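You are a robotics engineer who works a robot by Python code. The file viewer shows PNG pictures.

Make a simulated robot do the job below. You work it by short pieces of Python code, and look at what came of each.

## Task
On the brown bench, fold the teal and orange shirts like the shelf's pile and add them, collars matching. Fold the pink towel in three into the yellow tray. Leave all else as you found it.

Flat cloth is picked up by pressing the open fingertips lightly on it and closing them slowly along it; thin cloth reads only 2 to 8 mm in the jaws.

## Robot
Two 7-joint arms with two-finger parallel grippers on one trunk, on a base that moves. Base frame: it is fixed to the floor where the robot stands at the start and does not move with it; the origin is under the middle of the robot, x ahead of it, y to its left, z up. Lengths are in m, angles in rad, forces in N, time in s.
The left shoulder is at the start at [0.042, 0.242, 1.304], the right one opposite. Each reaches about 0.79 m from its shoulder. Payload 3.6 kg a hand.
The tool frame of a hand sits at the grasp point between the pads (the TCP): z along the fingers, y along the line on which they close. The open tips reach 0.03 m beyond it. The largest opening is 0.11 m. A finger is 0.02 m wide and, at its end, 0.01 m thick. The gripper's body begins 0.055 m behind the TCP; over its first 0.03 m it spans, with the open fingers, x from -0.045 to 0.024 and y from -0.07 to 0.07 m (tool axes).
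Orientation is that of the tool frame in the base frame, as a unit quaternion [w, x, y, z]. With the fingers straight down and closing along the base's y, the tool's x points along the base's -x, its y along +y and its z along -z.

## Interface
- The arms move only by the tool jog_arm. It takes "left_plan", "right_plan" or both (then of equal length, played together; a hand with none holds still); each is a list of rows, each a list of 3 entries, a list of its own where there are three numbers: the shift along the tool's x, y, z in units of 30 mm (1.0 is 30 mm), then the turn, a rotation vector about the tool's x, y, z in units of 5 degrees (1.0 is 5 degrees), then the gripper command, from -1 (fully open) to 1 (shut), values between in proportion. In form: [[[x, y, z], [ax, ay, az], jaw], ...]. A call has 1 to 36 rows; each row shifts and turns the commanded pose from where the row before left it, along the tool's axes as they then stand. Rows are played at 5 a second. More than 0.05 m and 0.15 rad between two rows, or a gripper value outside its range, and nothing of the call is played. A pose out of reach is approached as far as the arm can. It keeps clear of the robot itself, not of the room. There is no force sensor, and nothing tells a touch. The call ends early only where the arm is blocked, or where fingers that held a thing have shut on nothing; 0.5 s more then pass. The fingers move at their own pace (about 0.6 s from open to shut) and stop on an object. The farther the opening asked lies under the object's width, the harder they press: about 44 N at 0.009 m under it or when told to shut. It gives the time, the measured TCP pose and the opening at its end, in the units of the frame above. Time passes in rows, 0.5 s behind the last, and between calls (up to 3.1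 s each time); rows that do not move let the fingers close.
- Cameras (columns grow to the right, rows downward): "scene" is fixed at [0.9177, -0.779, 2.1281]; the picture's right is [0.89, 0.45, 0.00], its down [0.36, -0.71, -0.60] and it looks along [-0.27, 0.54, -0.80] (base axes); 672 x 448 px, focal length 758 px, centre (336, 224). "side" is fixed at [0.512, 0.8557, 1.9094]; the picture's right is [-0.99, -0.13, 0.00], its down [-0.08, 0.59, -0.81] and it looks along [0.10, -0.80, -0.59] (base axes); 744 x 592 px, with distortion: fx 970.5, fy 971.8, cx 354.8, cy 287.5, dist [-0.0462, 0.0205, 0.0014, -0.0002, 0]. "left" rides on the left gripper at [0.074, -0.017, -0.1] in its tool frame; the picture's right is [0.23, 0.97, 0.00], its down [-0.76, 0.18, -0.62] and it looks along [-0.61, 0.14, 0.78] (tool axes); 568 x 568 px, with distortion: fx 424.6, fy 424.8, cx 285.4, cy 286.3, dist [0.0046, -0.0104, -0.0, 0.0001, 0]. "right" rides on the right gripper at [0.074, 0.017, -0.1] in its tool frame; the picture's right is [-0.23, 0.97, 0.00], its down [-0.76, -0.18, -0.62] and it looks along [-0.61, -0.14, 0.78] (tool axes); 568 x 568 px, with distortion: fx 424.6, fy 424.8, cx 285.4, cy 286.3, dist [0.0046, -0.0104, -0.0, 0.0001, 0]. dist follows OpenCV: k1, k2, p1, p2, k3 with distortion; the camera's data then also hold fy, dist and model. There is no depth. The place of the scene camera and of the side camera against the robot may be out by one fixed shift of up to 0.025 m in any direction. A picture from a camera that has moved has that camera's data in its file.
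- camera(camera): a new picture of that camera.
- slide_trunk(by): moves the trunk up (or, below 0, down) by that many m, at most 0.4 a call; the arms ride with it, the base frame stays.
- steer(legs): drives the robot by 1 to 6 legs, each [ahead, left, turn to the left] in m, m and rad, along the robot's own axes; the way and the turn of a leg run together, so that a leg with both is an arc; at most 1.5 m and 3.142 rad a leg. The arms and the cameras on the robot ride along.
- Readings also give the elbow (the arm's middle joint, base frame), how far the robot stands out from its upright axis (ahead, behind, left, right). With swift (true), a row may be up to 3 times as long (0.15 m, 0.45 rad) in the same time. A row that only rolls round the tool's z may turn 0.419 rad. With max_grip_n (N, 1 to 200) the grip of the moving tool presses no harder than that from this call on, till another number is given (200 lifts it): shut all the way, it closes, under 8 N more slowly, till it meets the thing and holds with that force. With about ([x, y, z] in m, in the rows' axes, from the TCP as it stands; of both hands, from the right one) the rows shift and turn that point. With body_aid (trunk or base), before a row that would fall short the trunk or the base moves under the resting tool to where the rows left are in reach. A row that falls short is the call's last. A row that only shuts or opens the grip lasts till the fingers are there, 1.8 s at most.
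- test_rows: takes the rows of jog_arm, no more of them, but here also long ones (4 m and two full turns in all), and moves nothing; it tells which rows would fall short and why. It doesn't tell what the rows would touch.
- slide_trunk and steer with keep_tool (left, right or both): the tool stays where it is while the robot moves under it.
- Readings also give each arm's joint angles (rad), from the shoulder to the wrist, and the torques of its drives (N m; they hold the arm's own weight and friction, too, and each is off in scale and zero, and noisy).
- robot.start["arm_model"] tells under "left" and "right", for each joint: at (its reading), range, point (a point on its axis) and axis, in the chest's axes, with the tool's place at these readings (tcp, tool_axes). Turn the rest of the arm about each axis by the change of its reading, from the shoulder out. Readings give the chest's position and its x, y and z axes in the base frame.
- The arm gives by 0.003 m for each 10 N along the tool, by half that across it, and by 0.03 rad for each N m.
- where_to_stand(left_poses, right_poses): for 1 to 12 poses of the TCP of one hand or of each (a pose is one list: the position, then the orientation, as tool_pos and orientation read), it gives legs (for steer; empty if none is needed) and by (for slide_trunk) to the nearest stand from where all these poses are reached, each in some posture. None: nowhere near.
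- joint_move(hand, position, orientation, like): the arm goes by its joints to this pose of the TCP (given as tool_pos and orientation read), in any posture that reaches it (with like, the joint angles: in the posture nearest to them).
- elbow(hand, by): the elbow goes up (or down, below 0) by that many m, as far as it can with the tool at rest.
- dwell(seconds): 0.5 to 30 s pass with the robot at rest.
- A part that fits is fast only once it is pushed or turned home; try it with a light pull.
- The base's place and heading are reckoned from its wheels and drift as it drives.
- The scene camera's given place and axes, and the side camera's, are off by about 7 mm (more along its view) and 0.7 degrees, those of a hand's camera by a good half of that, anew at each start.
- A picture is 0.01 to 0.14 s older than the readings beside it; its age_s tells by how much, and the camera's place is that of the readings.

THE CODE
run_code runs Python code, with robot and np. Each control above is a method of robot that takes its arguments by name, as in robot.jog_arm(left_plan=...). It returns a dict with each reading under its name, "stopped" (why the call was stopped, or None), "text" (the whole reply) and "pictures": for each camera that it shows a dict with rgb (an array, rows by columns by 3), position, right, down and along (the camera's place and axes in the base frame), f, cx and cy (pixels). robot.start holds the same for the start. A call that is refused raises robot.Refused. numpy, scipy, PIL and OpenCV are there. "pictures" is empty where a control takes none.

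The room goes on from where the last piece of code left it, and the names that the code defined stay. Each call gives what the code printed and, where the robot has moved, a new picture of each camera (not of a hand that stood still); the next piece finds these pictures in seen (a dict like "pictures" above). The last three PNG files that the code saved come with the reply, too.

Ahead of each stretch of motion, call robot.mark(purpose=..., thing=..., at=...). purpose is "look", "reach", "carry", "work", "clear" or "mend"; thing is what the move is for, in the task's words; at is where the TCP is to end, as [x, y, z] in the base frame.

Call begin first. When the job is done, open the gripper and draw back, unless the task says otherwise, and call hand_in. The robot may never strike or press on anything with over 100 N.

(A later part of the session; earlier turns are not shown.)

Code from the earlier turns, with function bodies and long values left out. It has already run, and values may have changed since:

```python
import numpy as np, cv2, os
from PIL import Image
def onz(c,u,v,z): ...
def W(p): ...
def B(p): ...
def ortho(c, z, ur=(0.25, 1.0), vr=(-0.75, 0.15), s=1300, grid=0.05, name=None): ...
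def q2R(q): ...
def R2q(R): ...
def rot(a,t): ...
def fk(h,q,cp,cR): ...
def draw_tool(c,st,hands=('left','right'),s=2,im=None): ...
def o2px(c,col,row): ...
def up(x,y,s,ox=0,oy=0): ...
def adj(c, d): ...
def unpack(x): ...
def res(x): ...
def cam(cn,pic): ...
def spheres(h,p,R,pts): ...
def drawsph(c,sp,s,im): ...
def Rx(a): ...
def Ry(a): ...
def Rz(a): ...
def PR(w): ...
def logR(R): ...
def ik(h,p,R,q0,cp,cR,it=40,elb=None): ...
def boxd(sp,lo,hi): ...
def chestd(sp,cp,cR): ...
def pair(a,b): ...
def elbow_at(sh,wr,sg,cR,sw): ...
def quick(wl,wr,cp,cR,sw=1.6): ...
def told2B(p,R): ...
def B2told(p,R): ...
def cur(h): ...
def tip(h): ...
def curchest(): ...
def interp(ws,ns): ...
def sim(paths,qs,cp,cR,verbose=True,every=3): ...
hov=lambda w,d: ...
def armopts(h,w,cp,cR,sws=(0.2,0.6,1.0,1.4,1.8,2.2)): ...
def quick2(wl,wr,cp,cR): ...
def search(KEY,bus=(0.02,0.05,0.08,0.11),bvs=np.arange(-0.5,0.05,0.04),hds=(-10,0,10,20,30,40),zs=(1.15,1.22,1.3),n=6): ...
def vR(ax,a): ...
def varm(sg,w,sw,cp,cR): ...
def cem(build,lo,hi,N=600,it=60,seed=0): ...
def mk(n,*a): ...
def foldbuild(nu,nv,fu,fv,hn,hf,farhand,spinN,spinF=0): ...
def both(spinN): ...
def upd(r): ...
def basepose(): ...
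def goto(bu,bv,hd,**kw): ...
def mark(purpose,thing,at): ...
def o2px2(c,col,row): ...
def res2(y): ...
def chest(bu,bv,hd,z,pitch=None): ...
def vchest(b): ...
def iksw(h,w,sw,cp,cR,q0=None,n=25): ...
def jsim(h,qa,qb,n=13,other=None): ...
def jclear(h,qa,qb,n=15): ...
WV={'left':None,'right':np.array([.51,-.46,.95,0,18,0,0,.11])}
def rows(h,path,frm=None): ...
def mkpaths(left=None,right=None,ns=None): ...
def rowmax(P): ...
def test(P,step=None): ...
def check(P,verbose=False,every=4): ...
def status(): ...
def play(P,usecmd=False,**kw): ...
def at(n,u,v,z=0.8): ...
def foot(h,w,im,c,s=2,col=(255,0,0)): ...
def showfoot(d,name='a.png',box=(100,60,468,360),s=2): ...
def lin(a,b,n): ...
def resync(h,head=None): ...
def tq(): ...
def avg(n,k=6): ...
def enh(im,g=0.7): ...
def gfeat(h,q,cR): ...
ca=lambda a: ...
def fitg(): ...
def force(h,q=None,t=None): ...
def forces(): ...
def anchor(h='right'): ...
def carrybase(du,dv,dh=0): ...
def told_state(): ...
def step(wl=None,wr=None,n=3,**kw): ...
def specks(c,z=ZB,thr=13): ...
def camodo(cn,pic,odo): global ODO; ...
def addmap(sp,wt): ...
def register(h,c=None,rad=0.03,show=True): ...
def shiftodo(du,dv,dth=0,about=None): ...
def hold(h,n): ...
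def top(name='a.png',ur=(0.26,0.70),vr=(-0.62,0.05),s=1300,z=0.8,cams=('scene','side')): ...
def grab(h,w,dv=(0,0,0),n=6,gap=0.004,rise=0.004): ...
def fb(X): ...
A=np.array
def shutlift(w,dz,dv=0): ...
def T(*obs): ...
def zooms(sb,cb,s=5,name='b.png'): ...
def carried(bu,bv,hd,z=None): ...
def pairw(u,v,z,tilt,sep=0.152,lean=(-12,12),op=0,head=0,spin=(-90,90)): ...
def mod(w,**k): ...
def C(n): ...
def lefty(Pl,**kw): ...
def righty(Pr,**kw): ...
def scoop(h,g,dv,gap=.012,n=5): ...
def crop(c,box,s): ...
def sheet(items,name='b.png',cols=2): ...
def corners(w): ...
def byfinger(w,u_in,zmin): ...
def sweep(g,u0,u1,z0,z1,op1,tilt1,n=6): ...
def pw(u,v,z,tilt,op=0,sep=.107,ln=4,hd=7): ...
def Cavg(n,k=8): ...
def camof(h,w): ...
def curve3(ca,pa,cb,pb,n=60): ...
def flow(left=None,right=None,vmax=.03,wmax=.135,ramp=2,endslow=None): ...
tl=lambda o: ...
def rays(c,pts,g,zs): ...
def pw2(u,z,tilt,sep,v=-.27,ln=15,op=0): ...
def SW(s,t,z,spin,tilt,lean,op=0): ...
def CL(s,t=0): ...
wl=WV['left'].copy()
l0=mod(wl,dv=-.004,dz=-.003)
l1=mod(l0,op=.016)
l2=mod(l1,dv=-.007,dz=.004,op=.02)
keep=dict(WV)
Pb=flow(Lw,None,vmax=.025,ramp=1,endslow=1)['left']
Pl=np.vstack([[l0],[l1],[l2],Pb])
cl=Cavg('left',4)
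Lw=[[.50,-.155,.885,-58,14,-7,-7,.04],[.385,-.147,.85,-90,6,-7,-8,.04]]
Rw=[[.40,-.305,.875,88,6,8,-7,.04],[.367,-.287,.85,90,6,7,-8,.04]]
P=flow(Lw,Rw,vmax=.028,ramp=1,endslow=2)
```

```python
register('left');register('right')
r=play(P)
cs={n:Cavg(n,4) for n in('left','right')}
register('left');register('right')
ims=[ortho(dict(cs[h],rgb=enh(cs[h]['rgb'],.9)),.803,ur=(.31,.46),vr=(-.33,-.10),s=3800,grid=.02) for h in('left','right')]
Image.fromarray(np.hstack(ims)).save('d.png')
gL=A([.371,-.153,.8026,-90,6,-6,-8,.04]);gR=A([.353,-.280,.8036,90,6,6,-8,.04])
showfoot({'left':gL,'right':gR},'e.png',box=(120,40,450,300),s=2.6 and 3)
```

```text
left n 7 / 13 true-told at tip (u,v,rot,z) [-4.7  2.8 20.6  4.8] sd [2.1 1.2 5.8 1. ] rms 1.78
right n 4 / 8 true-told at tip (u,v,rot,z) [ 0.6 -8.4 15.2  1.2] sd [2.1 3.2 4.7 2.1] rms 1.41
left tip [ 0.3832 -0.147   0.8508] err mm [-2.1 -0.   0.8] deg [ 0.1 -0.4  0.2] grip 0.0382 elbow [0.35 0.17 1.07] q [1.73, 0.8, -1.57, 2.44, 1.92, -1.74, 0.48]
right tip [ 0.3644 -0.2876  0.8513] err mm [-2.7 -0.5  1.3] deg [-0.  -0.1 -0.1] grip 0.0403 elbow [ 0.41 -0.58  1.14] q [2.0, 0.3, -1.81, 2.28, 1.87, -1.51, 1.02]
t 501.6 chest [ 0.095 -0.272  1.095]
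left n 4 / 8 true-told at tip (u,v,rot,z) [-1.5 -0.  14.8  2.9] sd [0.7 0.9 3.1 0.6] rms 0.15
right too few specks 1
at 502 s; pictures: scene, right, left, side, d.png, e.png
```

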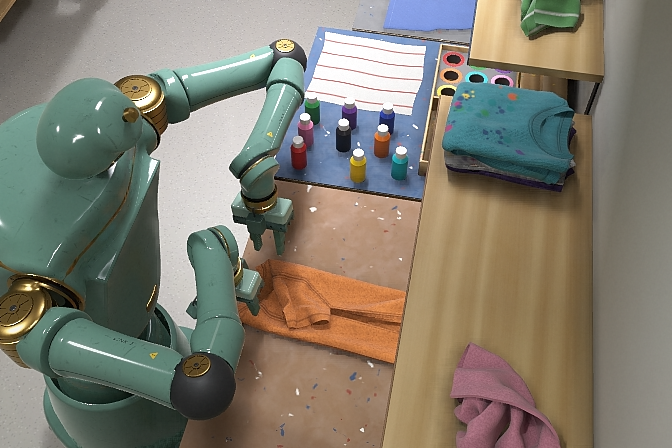

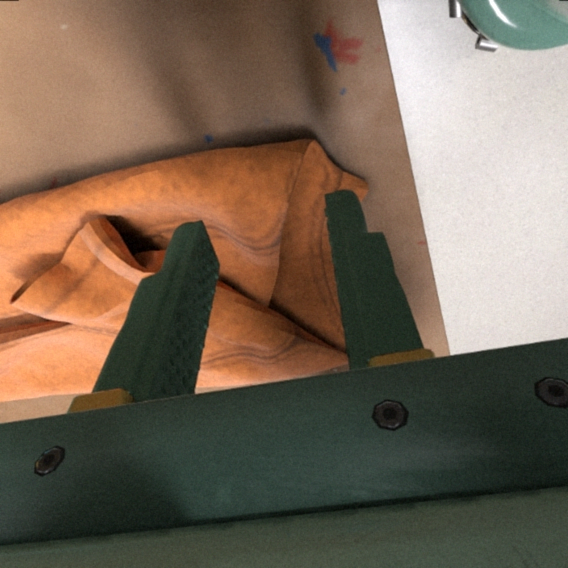

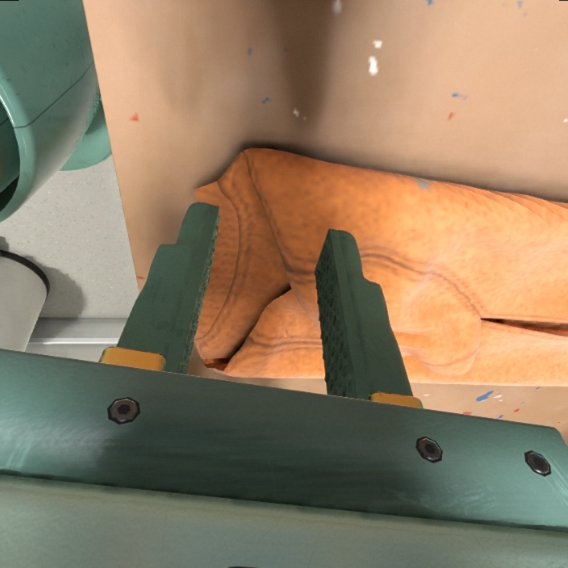

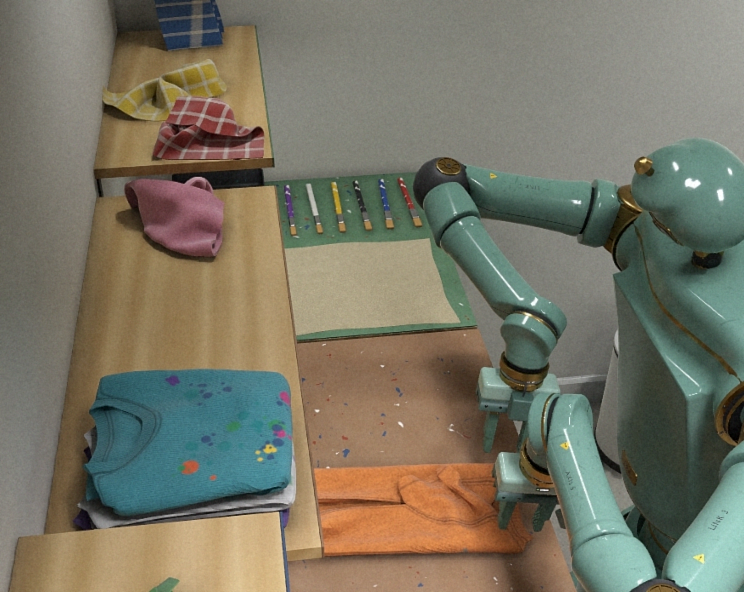

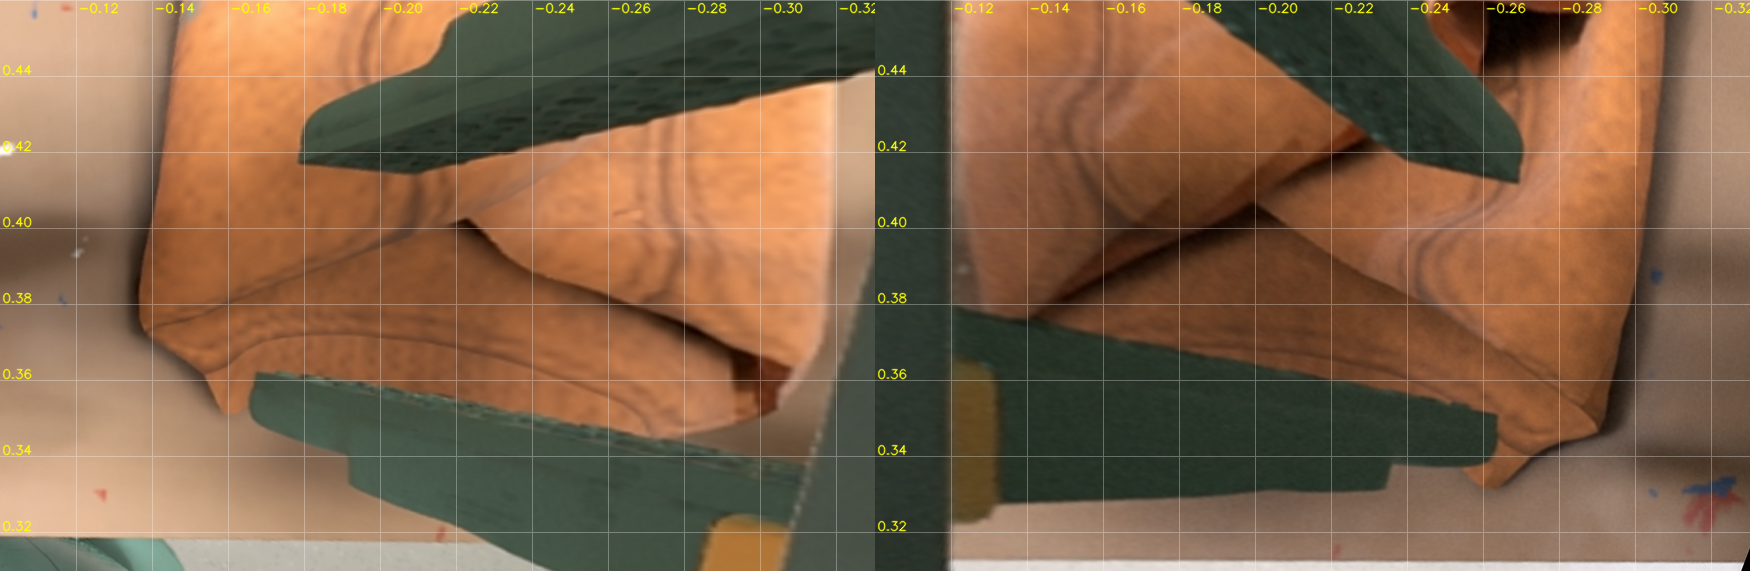

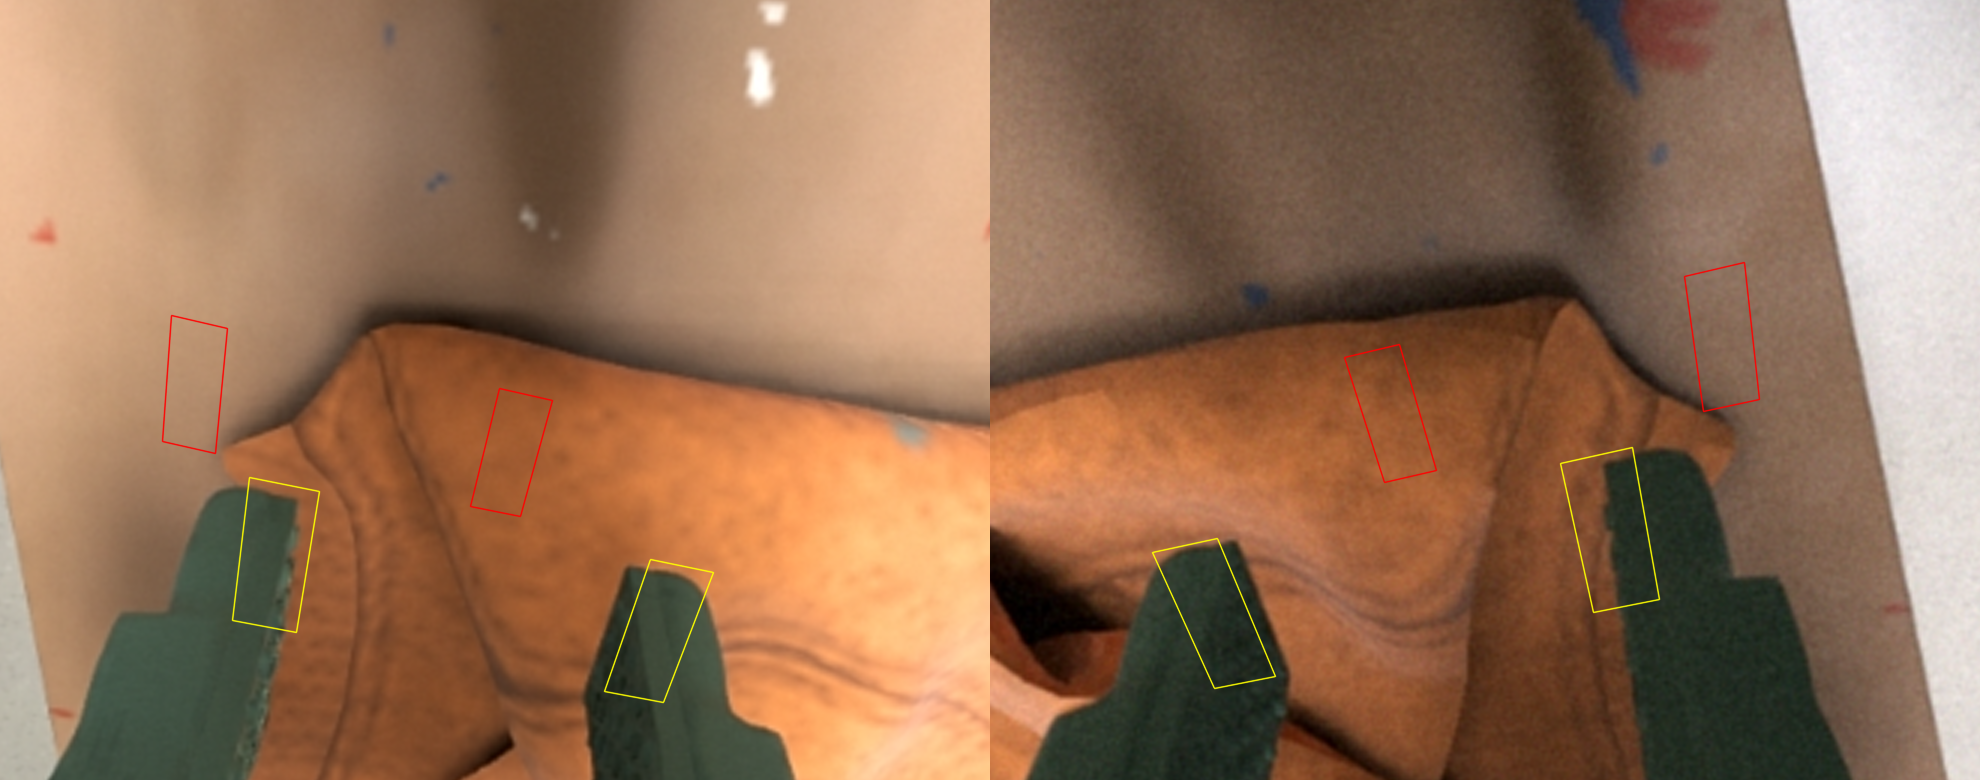

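```python
resync('left');resync('right')
e=A([np.cos(np.radians(-8)),np.sin(np.radians(-8)),0])
gL=A([.372,-.1515,.8030,-90,6,-6,-8,.047]);gR=A([.354,-.280,.8043,90,6,6,-8,.046])
P=mkpaths([mod(gL,dz=.016),gL],[mod(gR,dz=.016),gR],[3,3])
P['left']=np.vstack([P['left'],scoop('left',gL,.0145*e,n=6)]);P['right']=np.vstack([P['right'],scoop('right',gR,.014*e,n=6)])
check(P,True,5);print(rowmax(P));test(P)
mark('reach','orange shirt shoulders',(PR(gL)[0]+PR(gR)[0])/2)
r=play(P);forces()
```

```text
0  l q[ 1.7  0.8 -1.6  2.4  1.9 -1.7  0.5] e0.000 el[0.35 0.17 1.06] d0.26 r q[ 2.   0.3 -1.8  2.3  1.8 -1.5  1. ] e0.000 el[ 0.42 -0.58  1.14] d0.30
5  l q[ 1.6  0.8 -1.6  2.4  1.7 -1.7  0.5] e0.000 el[0.35 0.16 1.04] d0.27 r q[ 1.9  0.2 -1.9  2.3  1.7 -1.5  1.1] e0.000 el[ 0.42 -0.56  1.11] d0.31
10  l q[ 1.6  0.8 -1.6  2.4  1.7 -1.7  0.5] e0.000 el[0.36 0.16 1.04] d0.28 r q[ 1.9  0.3 -1.9  2.2  1.7 -1.5  1. ] e0.000 el[ 0.42 -0.57  1.11] d0.32
14  l q[ 1.6  0.8 -1.6  2.4  1.7 -1.7  0.5] e0.000 el[0.36 0.16 1.04] d0.28 r q[ 1.9  0.3 -1.9  2.2  1.7 -1.5  1. ] e0.000 el[ 0.42 -0.57  1.11] d0.32
close: {('right', 'chest'): (0.042, 2), 'pair': (0.036, 2)}
{'left': (np.float64(0.015), np.float64(0.008)), 'right': (np.float64(0.015), np.float64(0.008))}
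test (step 1): every row is in reach {'left': (np.float64(0.015), np.float64(0.008)), 'right': (np.float64(0.015), np.float64(0.008))}
left tip [ 0.3862 -0.1538  0.8049] err mm [-0.  -0.2  0.7] deg [-0.3  0.1 -0. ] grip 0.004 elbow [0.36 0.16 1.04] q [1.61, 0.76, -1.63, 2.38, 1.75, -1.72, 0.46]
right tip [ 0.3681 -0.2812  0.8061] err mm [0.3 0.6 0.6] deg [0.2 0.1 0.2] grip 0.0036 elbow [ 0.42 -0.57  1.11] q [1.9, 0.26, -1.88, 2.22, 1.74, -1.48, 1.01]
t 505.9 chest [ 0.094 -0.272  1.095]
F left [-1.1 -0.   4.9] right [ 1.2 -0.4  2.7]
at 506 s; pictures: scene, right, left, side
```

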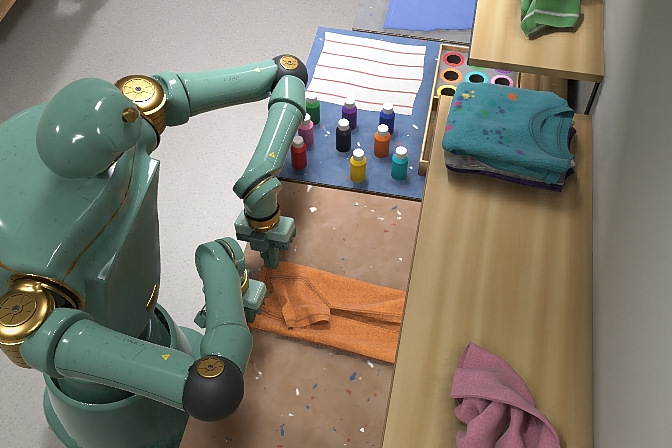

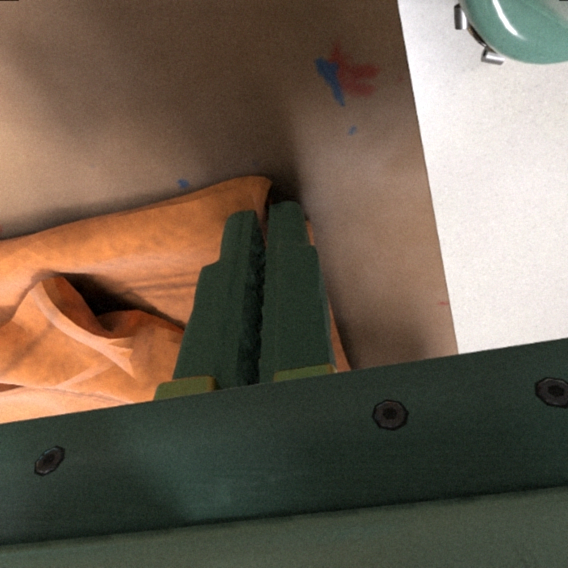

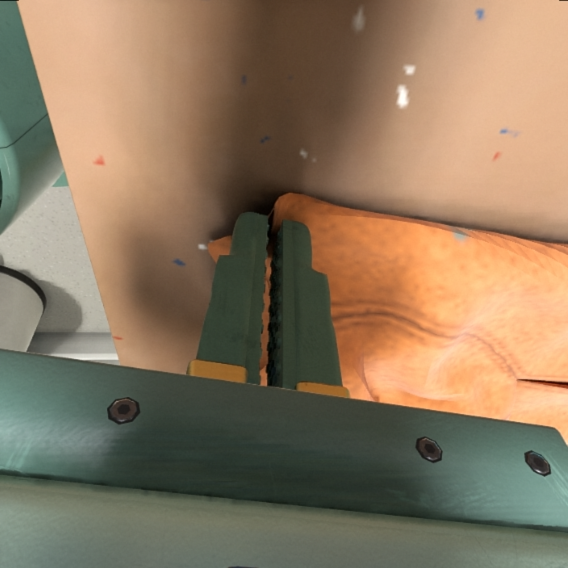

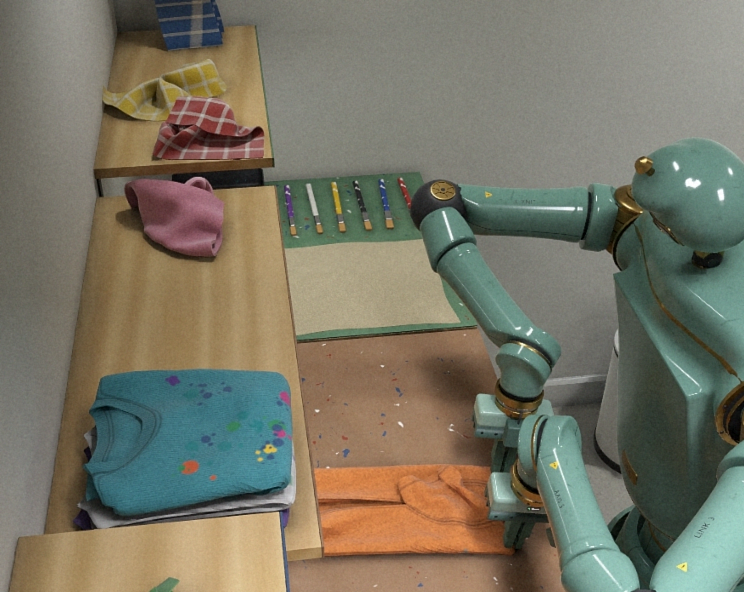

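```python
wl0,wr0=WV['left'].copy(),WV['right'].copy()
ax=A([np.cos(np.radians(-5.5)),np.sin(np.radians(-5.5)),0])
def arcw(d,z,tilt,dl=0,op=0):
    l=mod(wl0,z=z,tilt=tilt,op=op);l[:3]+=(d+dl)*ax;r_=mod(wr0,z=z+.001,tilt=tilt,op=op);r_[:3]+=(d-dl)*ax;return l,r_
ws=[arcw(.008,.835,7),arcw(.04,.875,8)]
P=flow([w[0] for w in ws],[w[1] for w in ws],vmax=.018,ramp=1,endslow=1);check(P);print(len(P['left']),rowmax(P))
mark('work','orange shirt',[.74,-.25,.86])
r=play(P,usecmd=True);forces()
```

```text
close: {'pair': (0.036, 0)}
6 {'left': (np.float64(0.017), np.float64(0.009)), 'right': (np.float64(0.017), np.float64(0.009))}
left tip [ 0.4258 -0.1579  0.8754] err mm [-0.2 -0.5  0.5] deg [-0.1  0.2 -0.1] grip 0.0022 elbow [0.37 0.16 1.09] q [1.8, 0.74, -1.54, 2.29, 2.0, -1.77, 0.4]
right tip [ 0.4081 -0.2849  0.8759] err mm [ 0.4  0.9 -0.1] deg [-0.1 -0.1  0.2] grip 0.0036 elbow [ 0.41 -0.58  1.16] q [2.05, 0.31, -1.77, 2.16, 1.96, -1.55, 0.88]
t 507.6 chest [ 0.094 -0.272  1.095]
F left [-2.   0.7  0.6] right [ 0.6  0.2 -1.5]
at 508 s; pictures: scene, right, left, side
```

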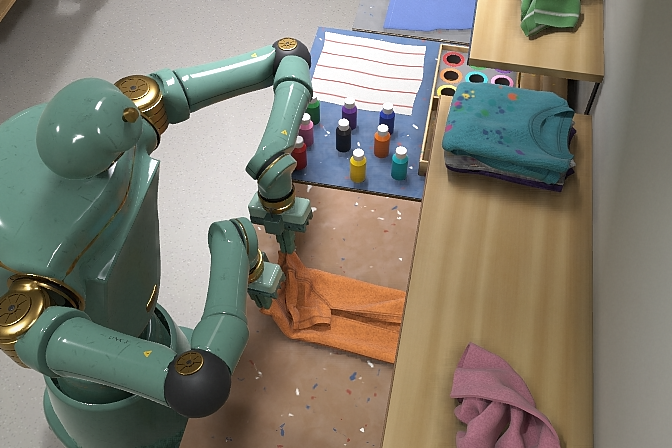

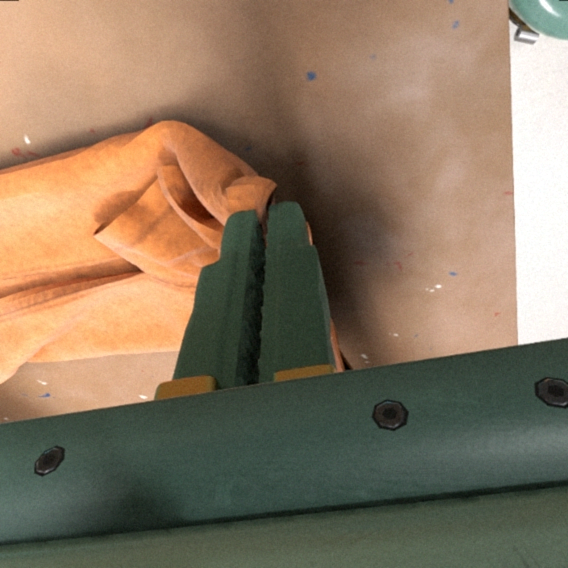

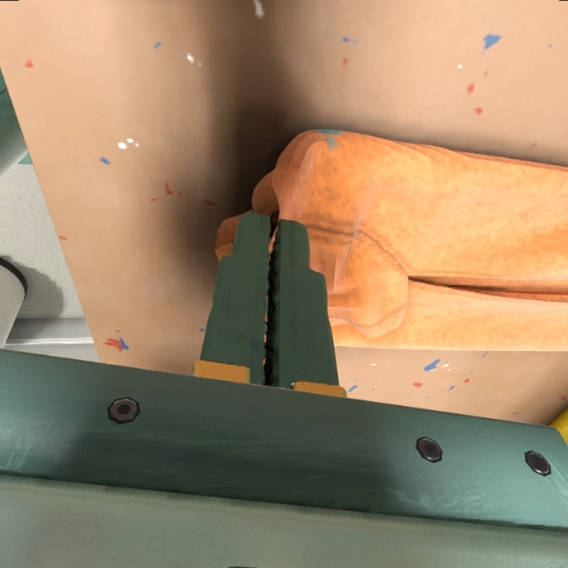

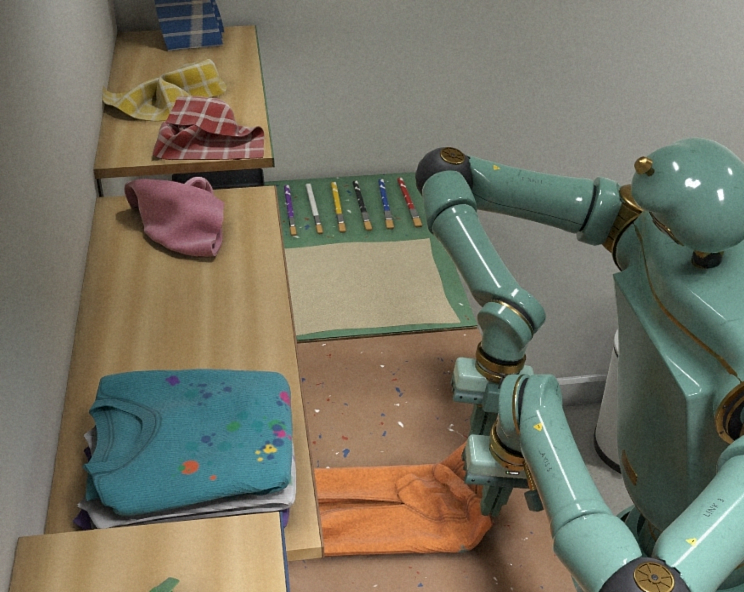

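```python
cs={n:Cavg(n,6) for n in('left','right','scene')}
sheet([(cs['left'],(190,110,420,350),4),(cs['right'],(130,110,360,350),4)],'d.png',2)
sheet([(cs['scene'],(250,230,340,345),8)],'e.png',1)
```

```text
at 508 s; pictures: d.png, e.png
```

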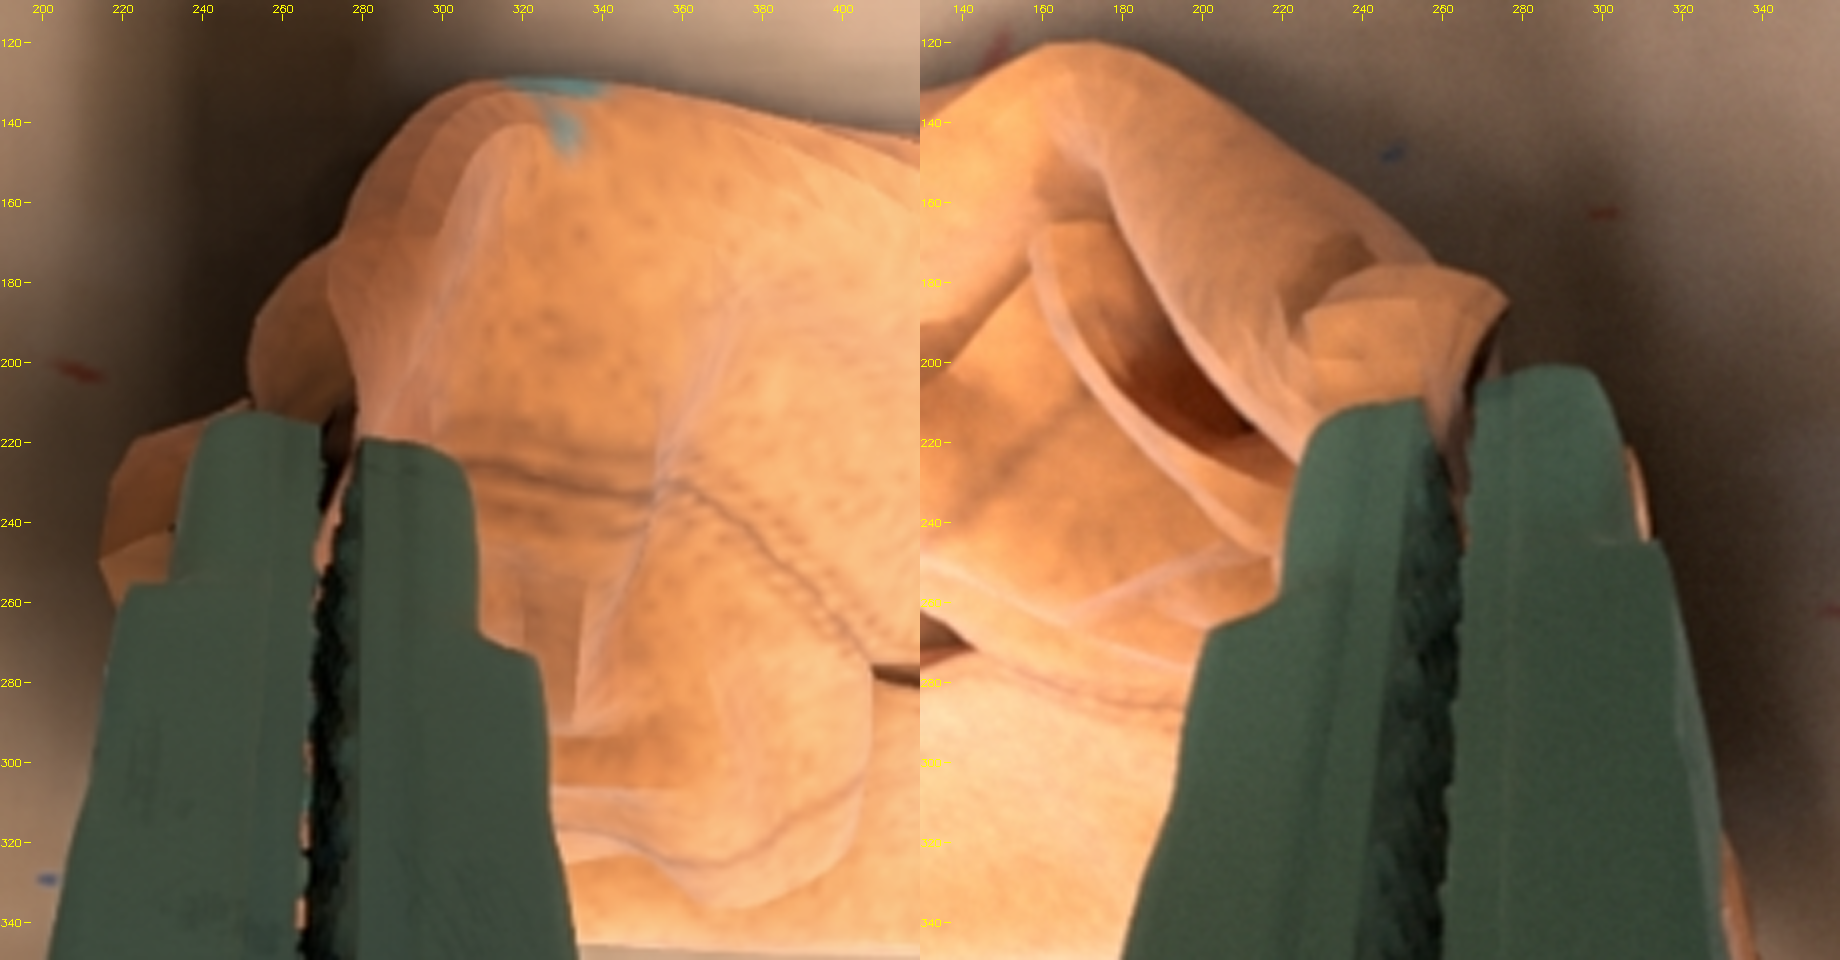

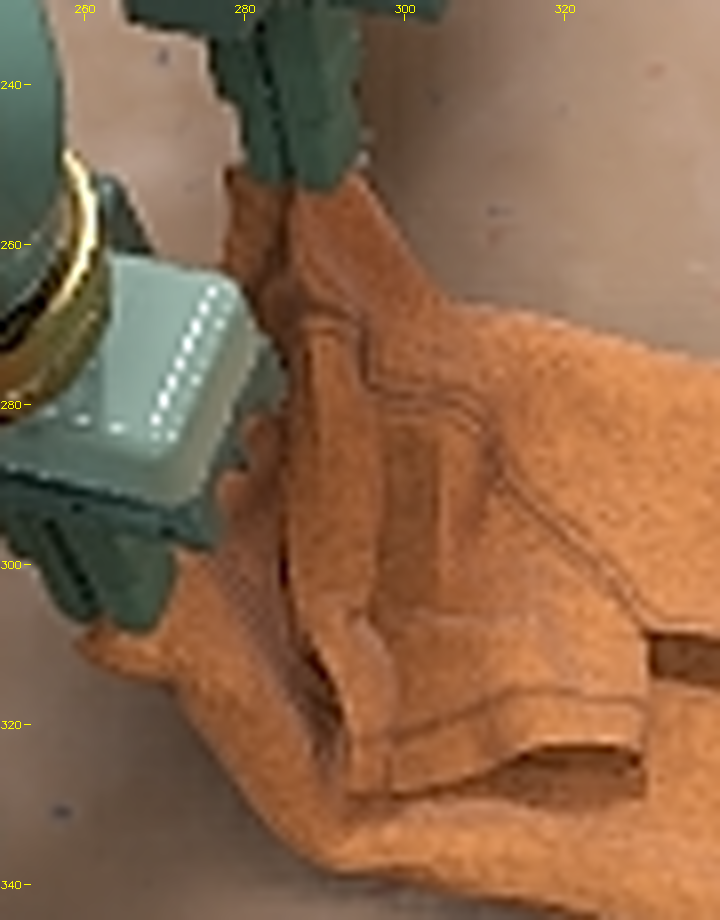

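```python
ws=[arcw(.008,.835,7),arcw(-.004,.808,6)]
P=flow([w[0] for w in ws],[w[1] for w in ws],vmax=.018,ramp=1,endslow=1)
l=P['left'][-1];rr_=P['right'][-1]
l1=mod(l,op=.02);l2=mod(l,op=.05,dz=.022,du=-.008,lean=-3)
P['left']=np.vstack([P['left'],[l1],lin(l1,l2,3)]);P['right']=np.vstack([P['right'],[rr_]*4])
check(P);print(rowmax(P))
mark('mend','orange shirt left shoulder',PR(l2)[0])
r=play(P,usecmd=True)
cs={n:Cavg(n,4) for n in('left','scene')}
sheet([(cs['left'],(150,90,420,350),4)],'d.png',1)
```

```text
close: {'pair': (0.031, 9)}
{'left': (np.float64(0.016), np.float64(0.017)), 'right': (np.float64(0.016), np.float64(0.01))}
left tip [ 0.3735 -0.1531  0.8299] err mm [-0.7 -0.  -0.1] deg [ 0.   0.2 -0. ] grip 0.05 elbow [0.37 0.15 1.07] q [1.73, 0.71, -1.66, 2.43, 1.87, -1.78, 0.58]
right tip [ 0.3645 -0.2806  0.8102] err mm [0.6 1.  1.2] deg [-0.1 -0.1 -0. ] grip 0.0036 elbow [ 0.42 -0.56  1.11] q [1.92, 0.24, -1.88, 2.23, 1.75, -1.49, 1.03]
t 510.2 chest [ 0.094 -0.272  1.095]
at 510 s; pictures: scene, right, left, side, d.png
```

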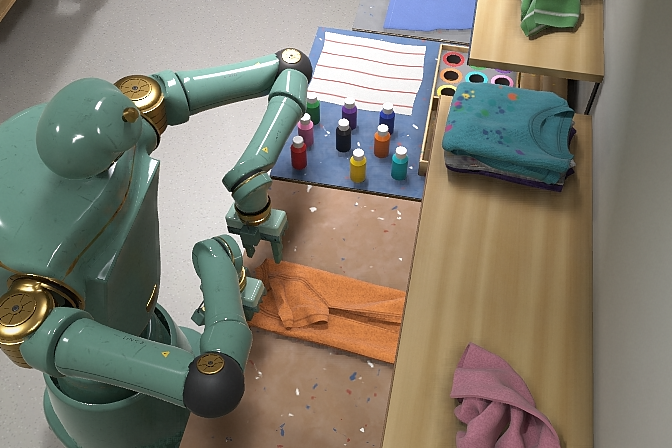

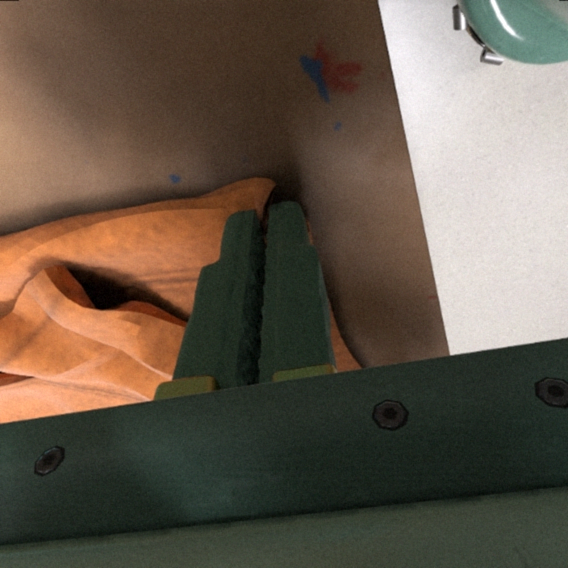

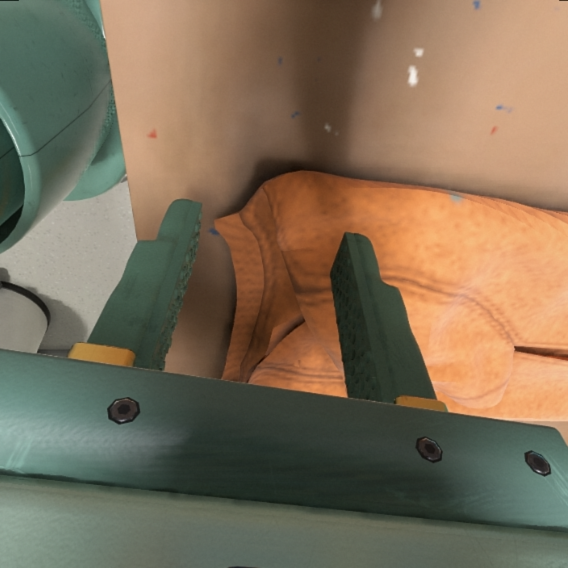

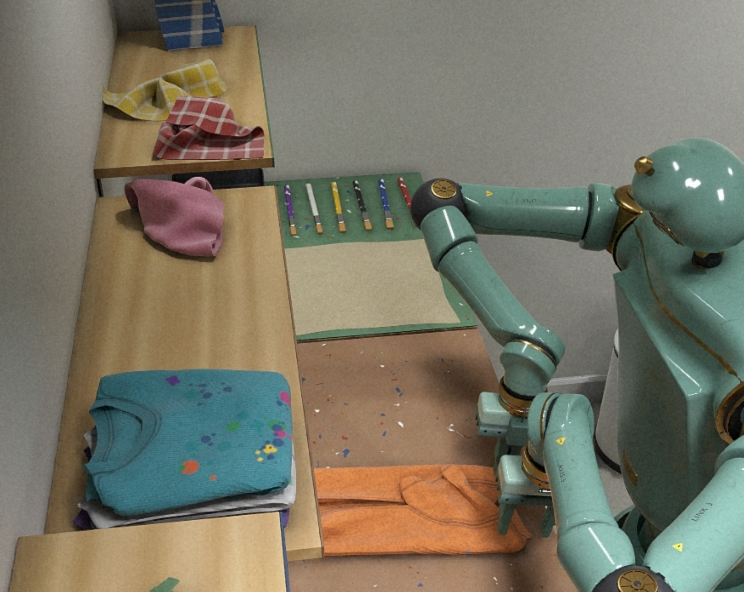

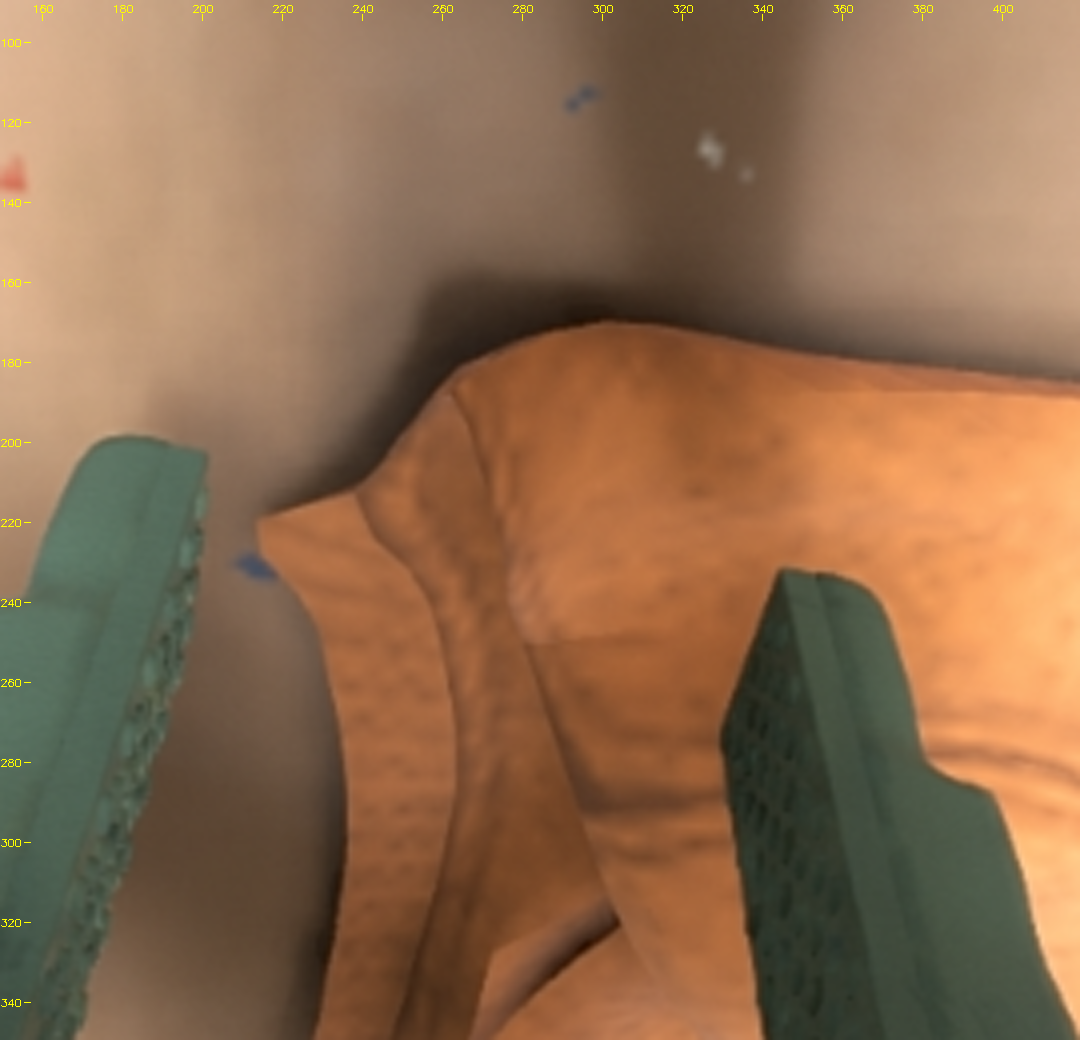

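```python
cl=cs['left']
for nm,pt in(('collar tip',(214,220)),('neck',(238,212)),('corner',(262,185)),('flap edge',(281,250)),('back collar',(235,280))): print(nm,[B(onz(cl,*pt,z)).round(4).tolist() for z in(.8,.808)])
gL=A([.375,-.158,.8030,-90,8,-4,-8,.054]);print({k:v.round(4).tolist() for k,v in corners(gL).items()})
showfoot({'left':gL},'d.png',box=(150,110,420,330),s=4)
```

```text
collar tip [[0.3511, -0.1652, 0.8], [0.3516, -0.1599, 0.808]]
neck [[0.3613, -0.1607, 0.8], [0.3613, -0.1557, 0.808]]
corner [[0.3709, -0.1475, 0.8], [0.3703, -0.1431, 0.808]]
flap edge [[0.3815, -0.1805, 0.8], [0.3804, -0.1744, 0.808]]
back collar [[0.3605, -0.1995, 0.8], [0.3605, -0.1924, 0.808]]
{'low': [[0.3471, -0.1644, 0.7999], [0.3392, -0.1634, 0.7988], [0.3499, -0.1447, 0.7986], [0.342, -0.1436, 0.7974]], 'up': [[0.4001, -0.1713, 0.8074], [0.408, -0.1724, 0.8086], [0.4029, -0.1516, 0.8061], [0.4108, -0.1526, 0.8072]]}
at 510 s; pictures: d.png
```

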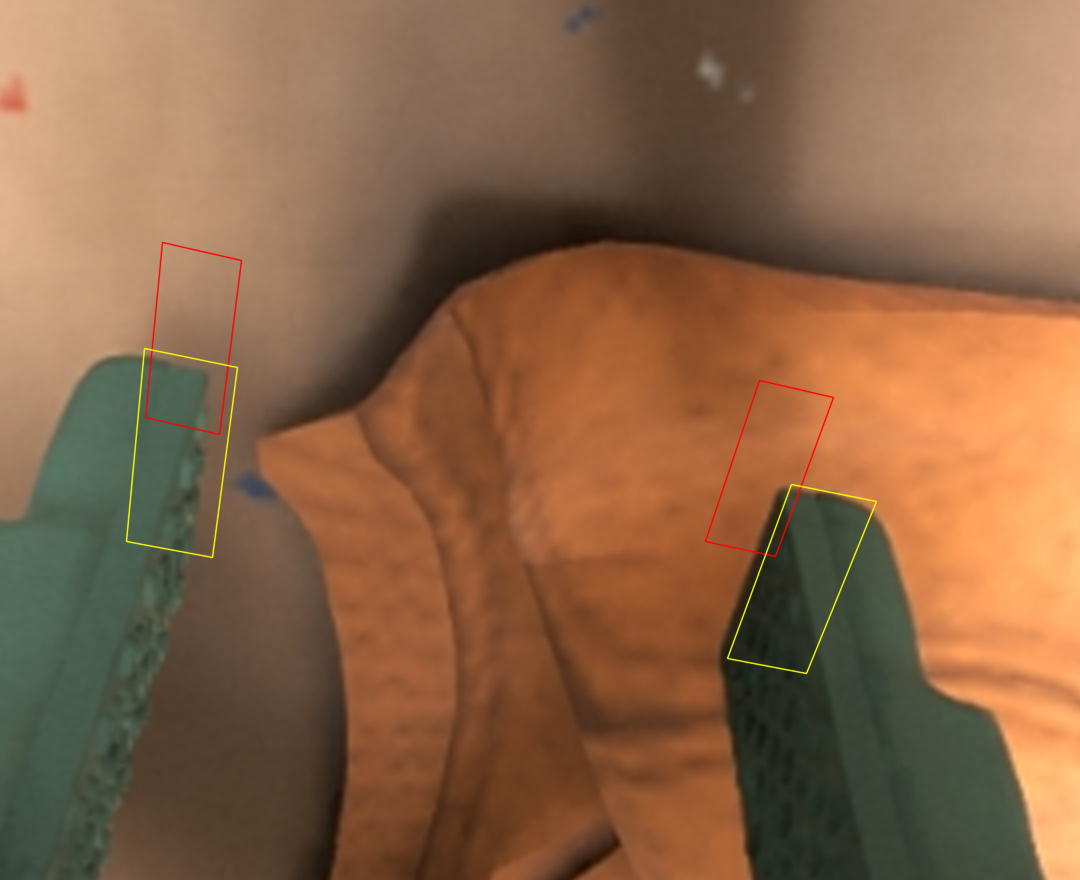

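```python
gL=byfinger(A([.375,-.1635,.8030,-90,8,-3.5,-8,.053]),.3465,.7974)
sw=sweep(gL,.3465,.385,.7974,.7997,.013,15,n=7)
for w in sw[[0,2,4,6,8]]: c=corners(mod(w,op=max(w[7],.001)));print(w.round(4),c['low'][:,2].min().round(4),c['up'][:,2].min().round(4),c['up'][0,0].round(3))
Pl=np.vstack([interp([WV['left'],mod(gL,dz=.012),gL],[2,3]),sw]);P={'left':Pl,'right':hold('right',len(Pl))};check(P);print(rowmax(P));test(P)
mark('mend','orange shirt left shoulder',PR(gL)[0])
r=play(P,usecmd=True);forces()
```

```text
[  0.3752  -0.1635   0.803  -90.       9.      -3.5     -8.       0.0473] 0.7974 0.806 0.397
[  0.3805  -0.1635   0.8031 -90.      11.      -3.5     -8.       0.0359] 0.7976 0.8059 0.397
[  0.3858  -0.1635   0.8034 -90.      13.      -3.5     -8.       0.0244] 0.7982 0.8055 0.396
[  0.3912  -0.1635   0.8041 -90.      15.      -3.5     -8.       0.013 ] 0.7997 0.8051 0.396
[  0.3912  -0.1635   0.8051 -90.      15.      -3.5     -8.       0.    ] 0.8023 0.8046 0.39
close: {'pair': (0.02, 1)}
{'left': (np.float64(0.01), np.float64(0.022)), 'right': (np.float64(0.002), np.float64(0.002))}
test (step 1): every row is in reach {'left': (np.float64(0.01), np.float64(0.022)), 'right': (np.float64(0.002), np.float64(0.002))}
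left tip [ 0.3909 -0.1634  0.8062] err mm [-0.3  0.1  1.2] deg [ 0.1  0.2 -0.1] grip 0.0047 elbow [0.37 0.14 1.04] q [1.62, 0.69, -1.68, 2.45, 1.6, -1.81, 0.66]
right tip [ 0.3641 -0.2808  0.81  ] err mm [0.2 0.8 1. ] deg [-0.1 -0.1 -0. ] grip 0.0036 elbow [ 0.42 -0.56  1.11] q [1.92, 0.24, -1.88, 2.23, 1.75, -1.49, 1.03]
t 514.7 chest [ 0.095 -0.272  1.095]
F left [-0.7  0.5  8.3] right [ 0.8 -0.6  1.3]
at 515 s; pictures: scene, left, side
```

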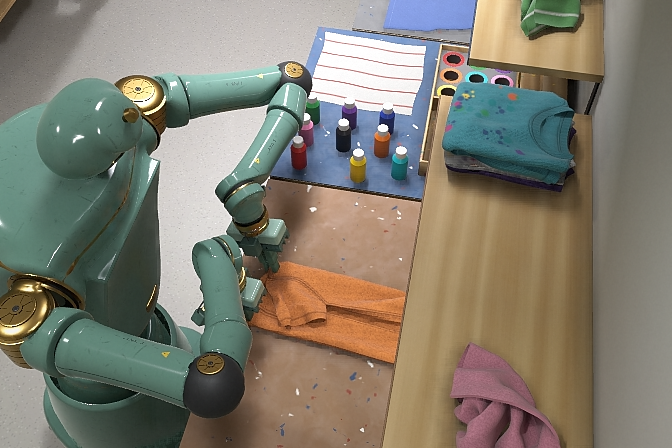

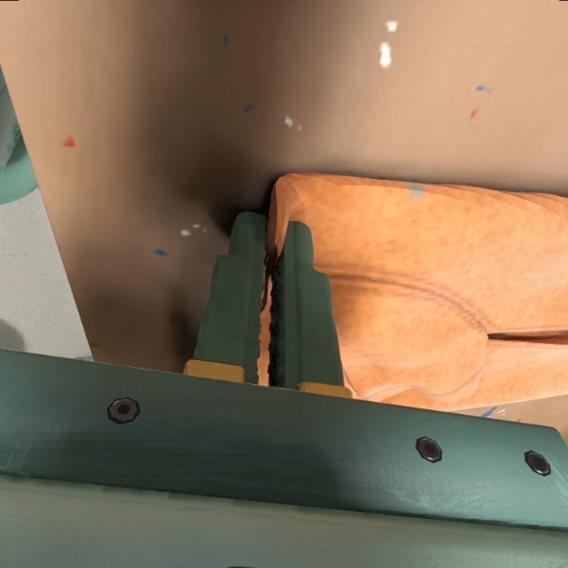

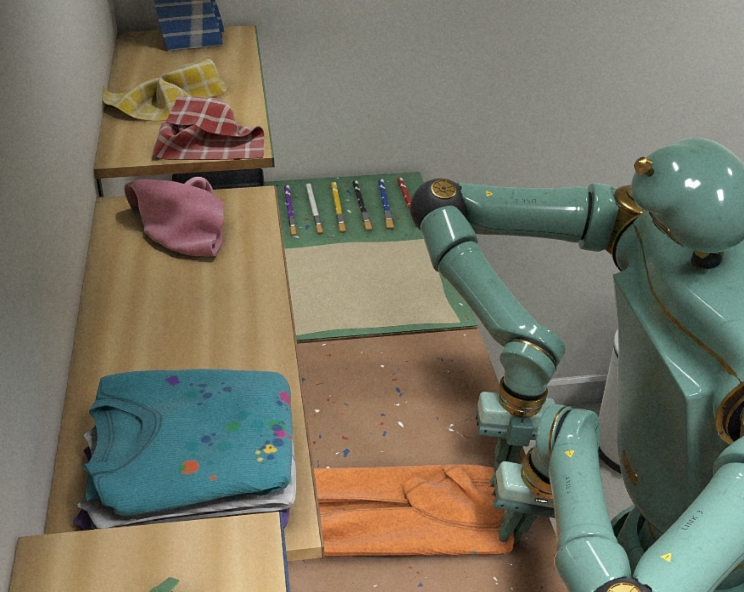

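```python
def CL(s,t=0): return A([s,-.213-.094*(s-.35)])+t*A([.0936,.9956])
def arc(s,z,tilt,f,op=0):
    """f: 0 at the start, 1 at the end of the fold"""
    ds=.007*(1-2*f);hd=-8+5*f
    return A([*CL(s+ds,.0535),z,-90,tilt,-7,hd,op]),A([*CL(s-ds,-.0665),z+.001,90,tilt,7,hd,op])
ws=[arc(.388,.842,11,.05),arc(.425,.885,10,.15),arc(.48,.925,13,.3),arc(.555,.955,21,.5)]
P=flow([w[0] for w in ws],[w[1] for w in ws],vmax=.02,ramp=2,endslow=1);check(P,True,4);print(len(P['left']),rowmax(P))
mark('work','orange shirt',[.735,-.258,.86])
r=play(P,usecmd=True);forces()
```

```text
0  l q[ 1.6  0.7 -1.7  2.4  1.6 -1.8  0.6] e0.000 el[0.37 0.15 1.04] d0.26 r q[ 1.9  0.2 -1.9  2.2  1.7 -1.5  1.1] e0.000 el[ 0.42 -0.56  1.12] d0.31
4  l q[ 1.8  0.7 -1.5  2.3  1.9 -1.8  0.5] e0.000 el[0.37 0.15 1.08] d0.29 r q[ 2.1  0.3 -1.8  2.2  1.9 -1.5  0.9] e0.000 el[ 0.41 -0.58  1.16] d0.32
8  l q[ 1.9  0.7 -1.5  2.1  2.  -1.8  0.3] e0.000 el[0.38 0.14 1.11] d0.34 r q[ 2.1  0.4 -1.7  2.   2.  -1.6  0.7] e0.000 el[ 0.4  -0.6   1.17] d0.37
12  l q[ 1.9  0.6 -1.4  1.9  2.  -1.8  0.2] e0.000 el[0.39 0.12 1.11] d0.39 r q[ 2.1  0.4 -1.7  1.9  2.  -1.6  0.5] e0.000 el[ 0.4  -0.6   1.18] d0.41
13  l q[ 1.9  0.6 -1.4  1.9  1.9 -1.8  0.2] e0.000 el[0.39 0.12 1.11] d0.39 r q[ 2.1  0.4 -1.7  1.8  2.  -1.6  0.5] e0.000 el[ 0.4  -0.6   1.18] d0.41
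close: {'pair': (0.024, 0), ('right', 'chest'): (0.041, 2)}
14 {'left': (np.float64(0.02), np.float64(0.041)), 'right': (np.float64(0.02), np.float64(0.04))}
left tip [ 0.5601 -0.1788  0.9541] err mm [ 0.4  0.3 -0.8] deg [-0.   0.4 -0.3] grip 0.005 elbow [0.39 0.12 1.11] q [1.89, 0.61, -1.44, 1.91, 1.95, -1.78, 0.22]
right tip [ 0.5488 -0.2977  0.9557] err mm [-0.   0.8 -0.3] deg [-0.2 -0.1 -0.1] grip 0.0032 elbow [ 0.4  -0.6   1.18] q [2.11, 0.35, -1.69, 1.83, 1.96, -1.64, 0.53]
t 518.2 chest [ 0.095 -0.272  1.094]
F left [-3.1  0.5 -0. ] right [-0.8 -1.4  0.7]
at 518 s; pictures: scene, right, left, side
```

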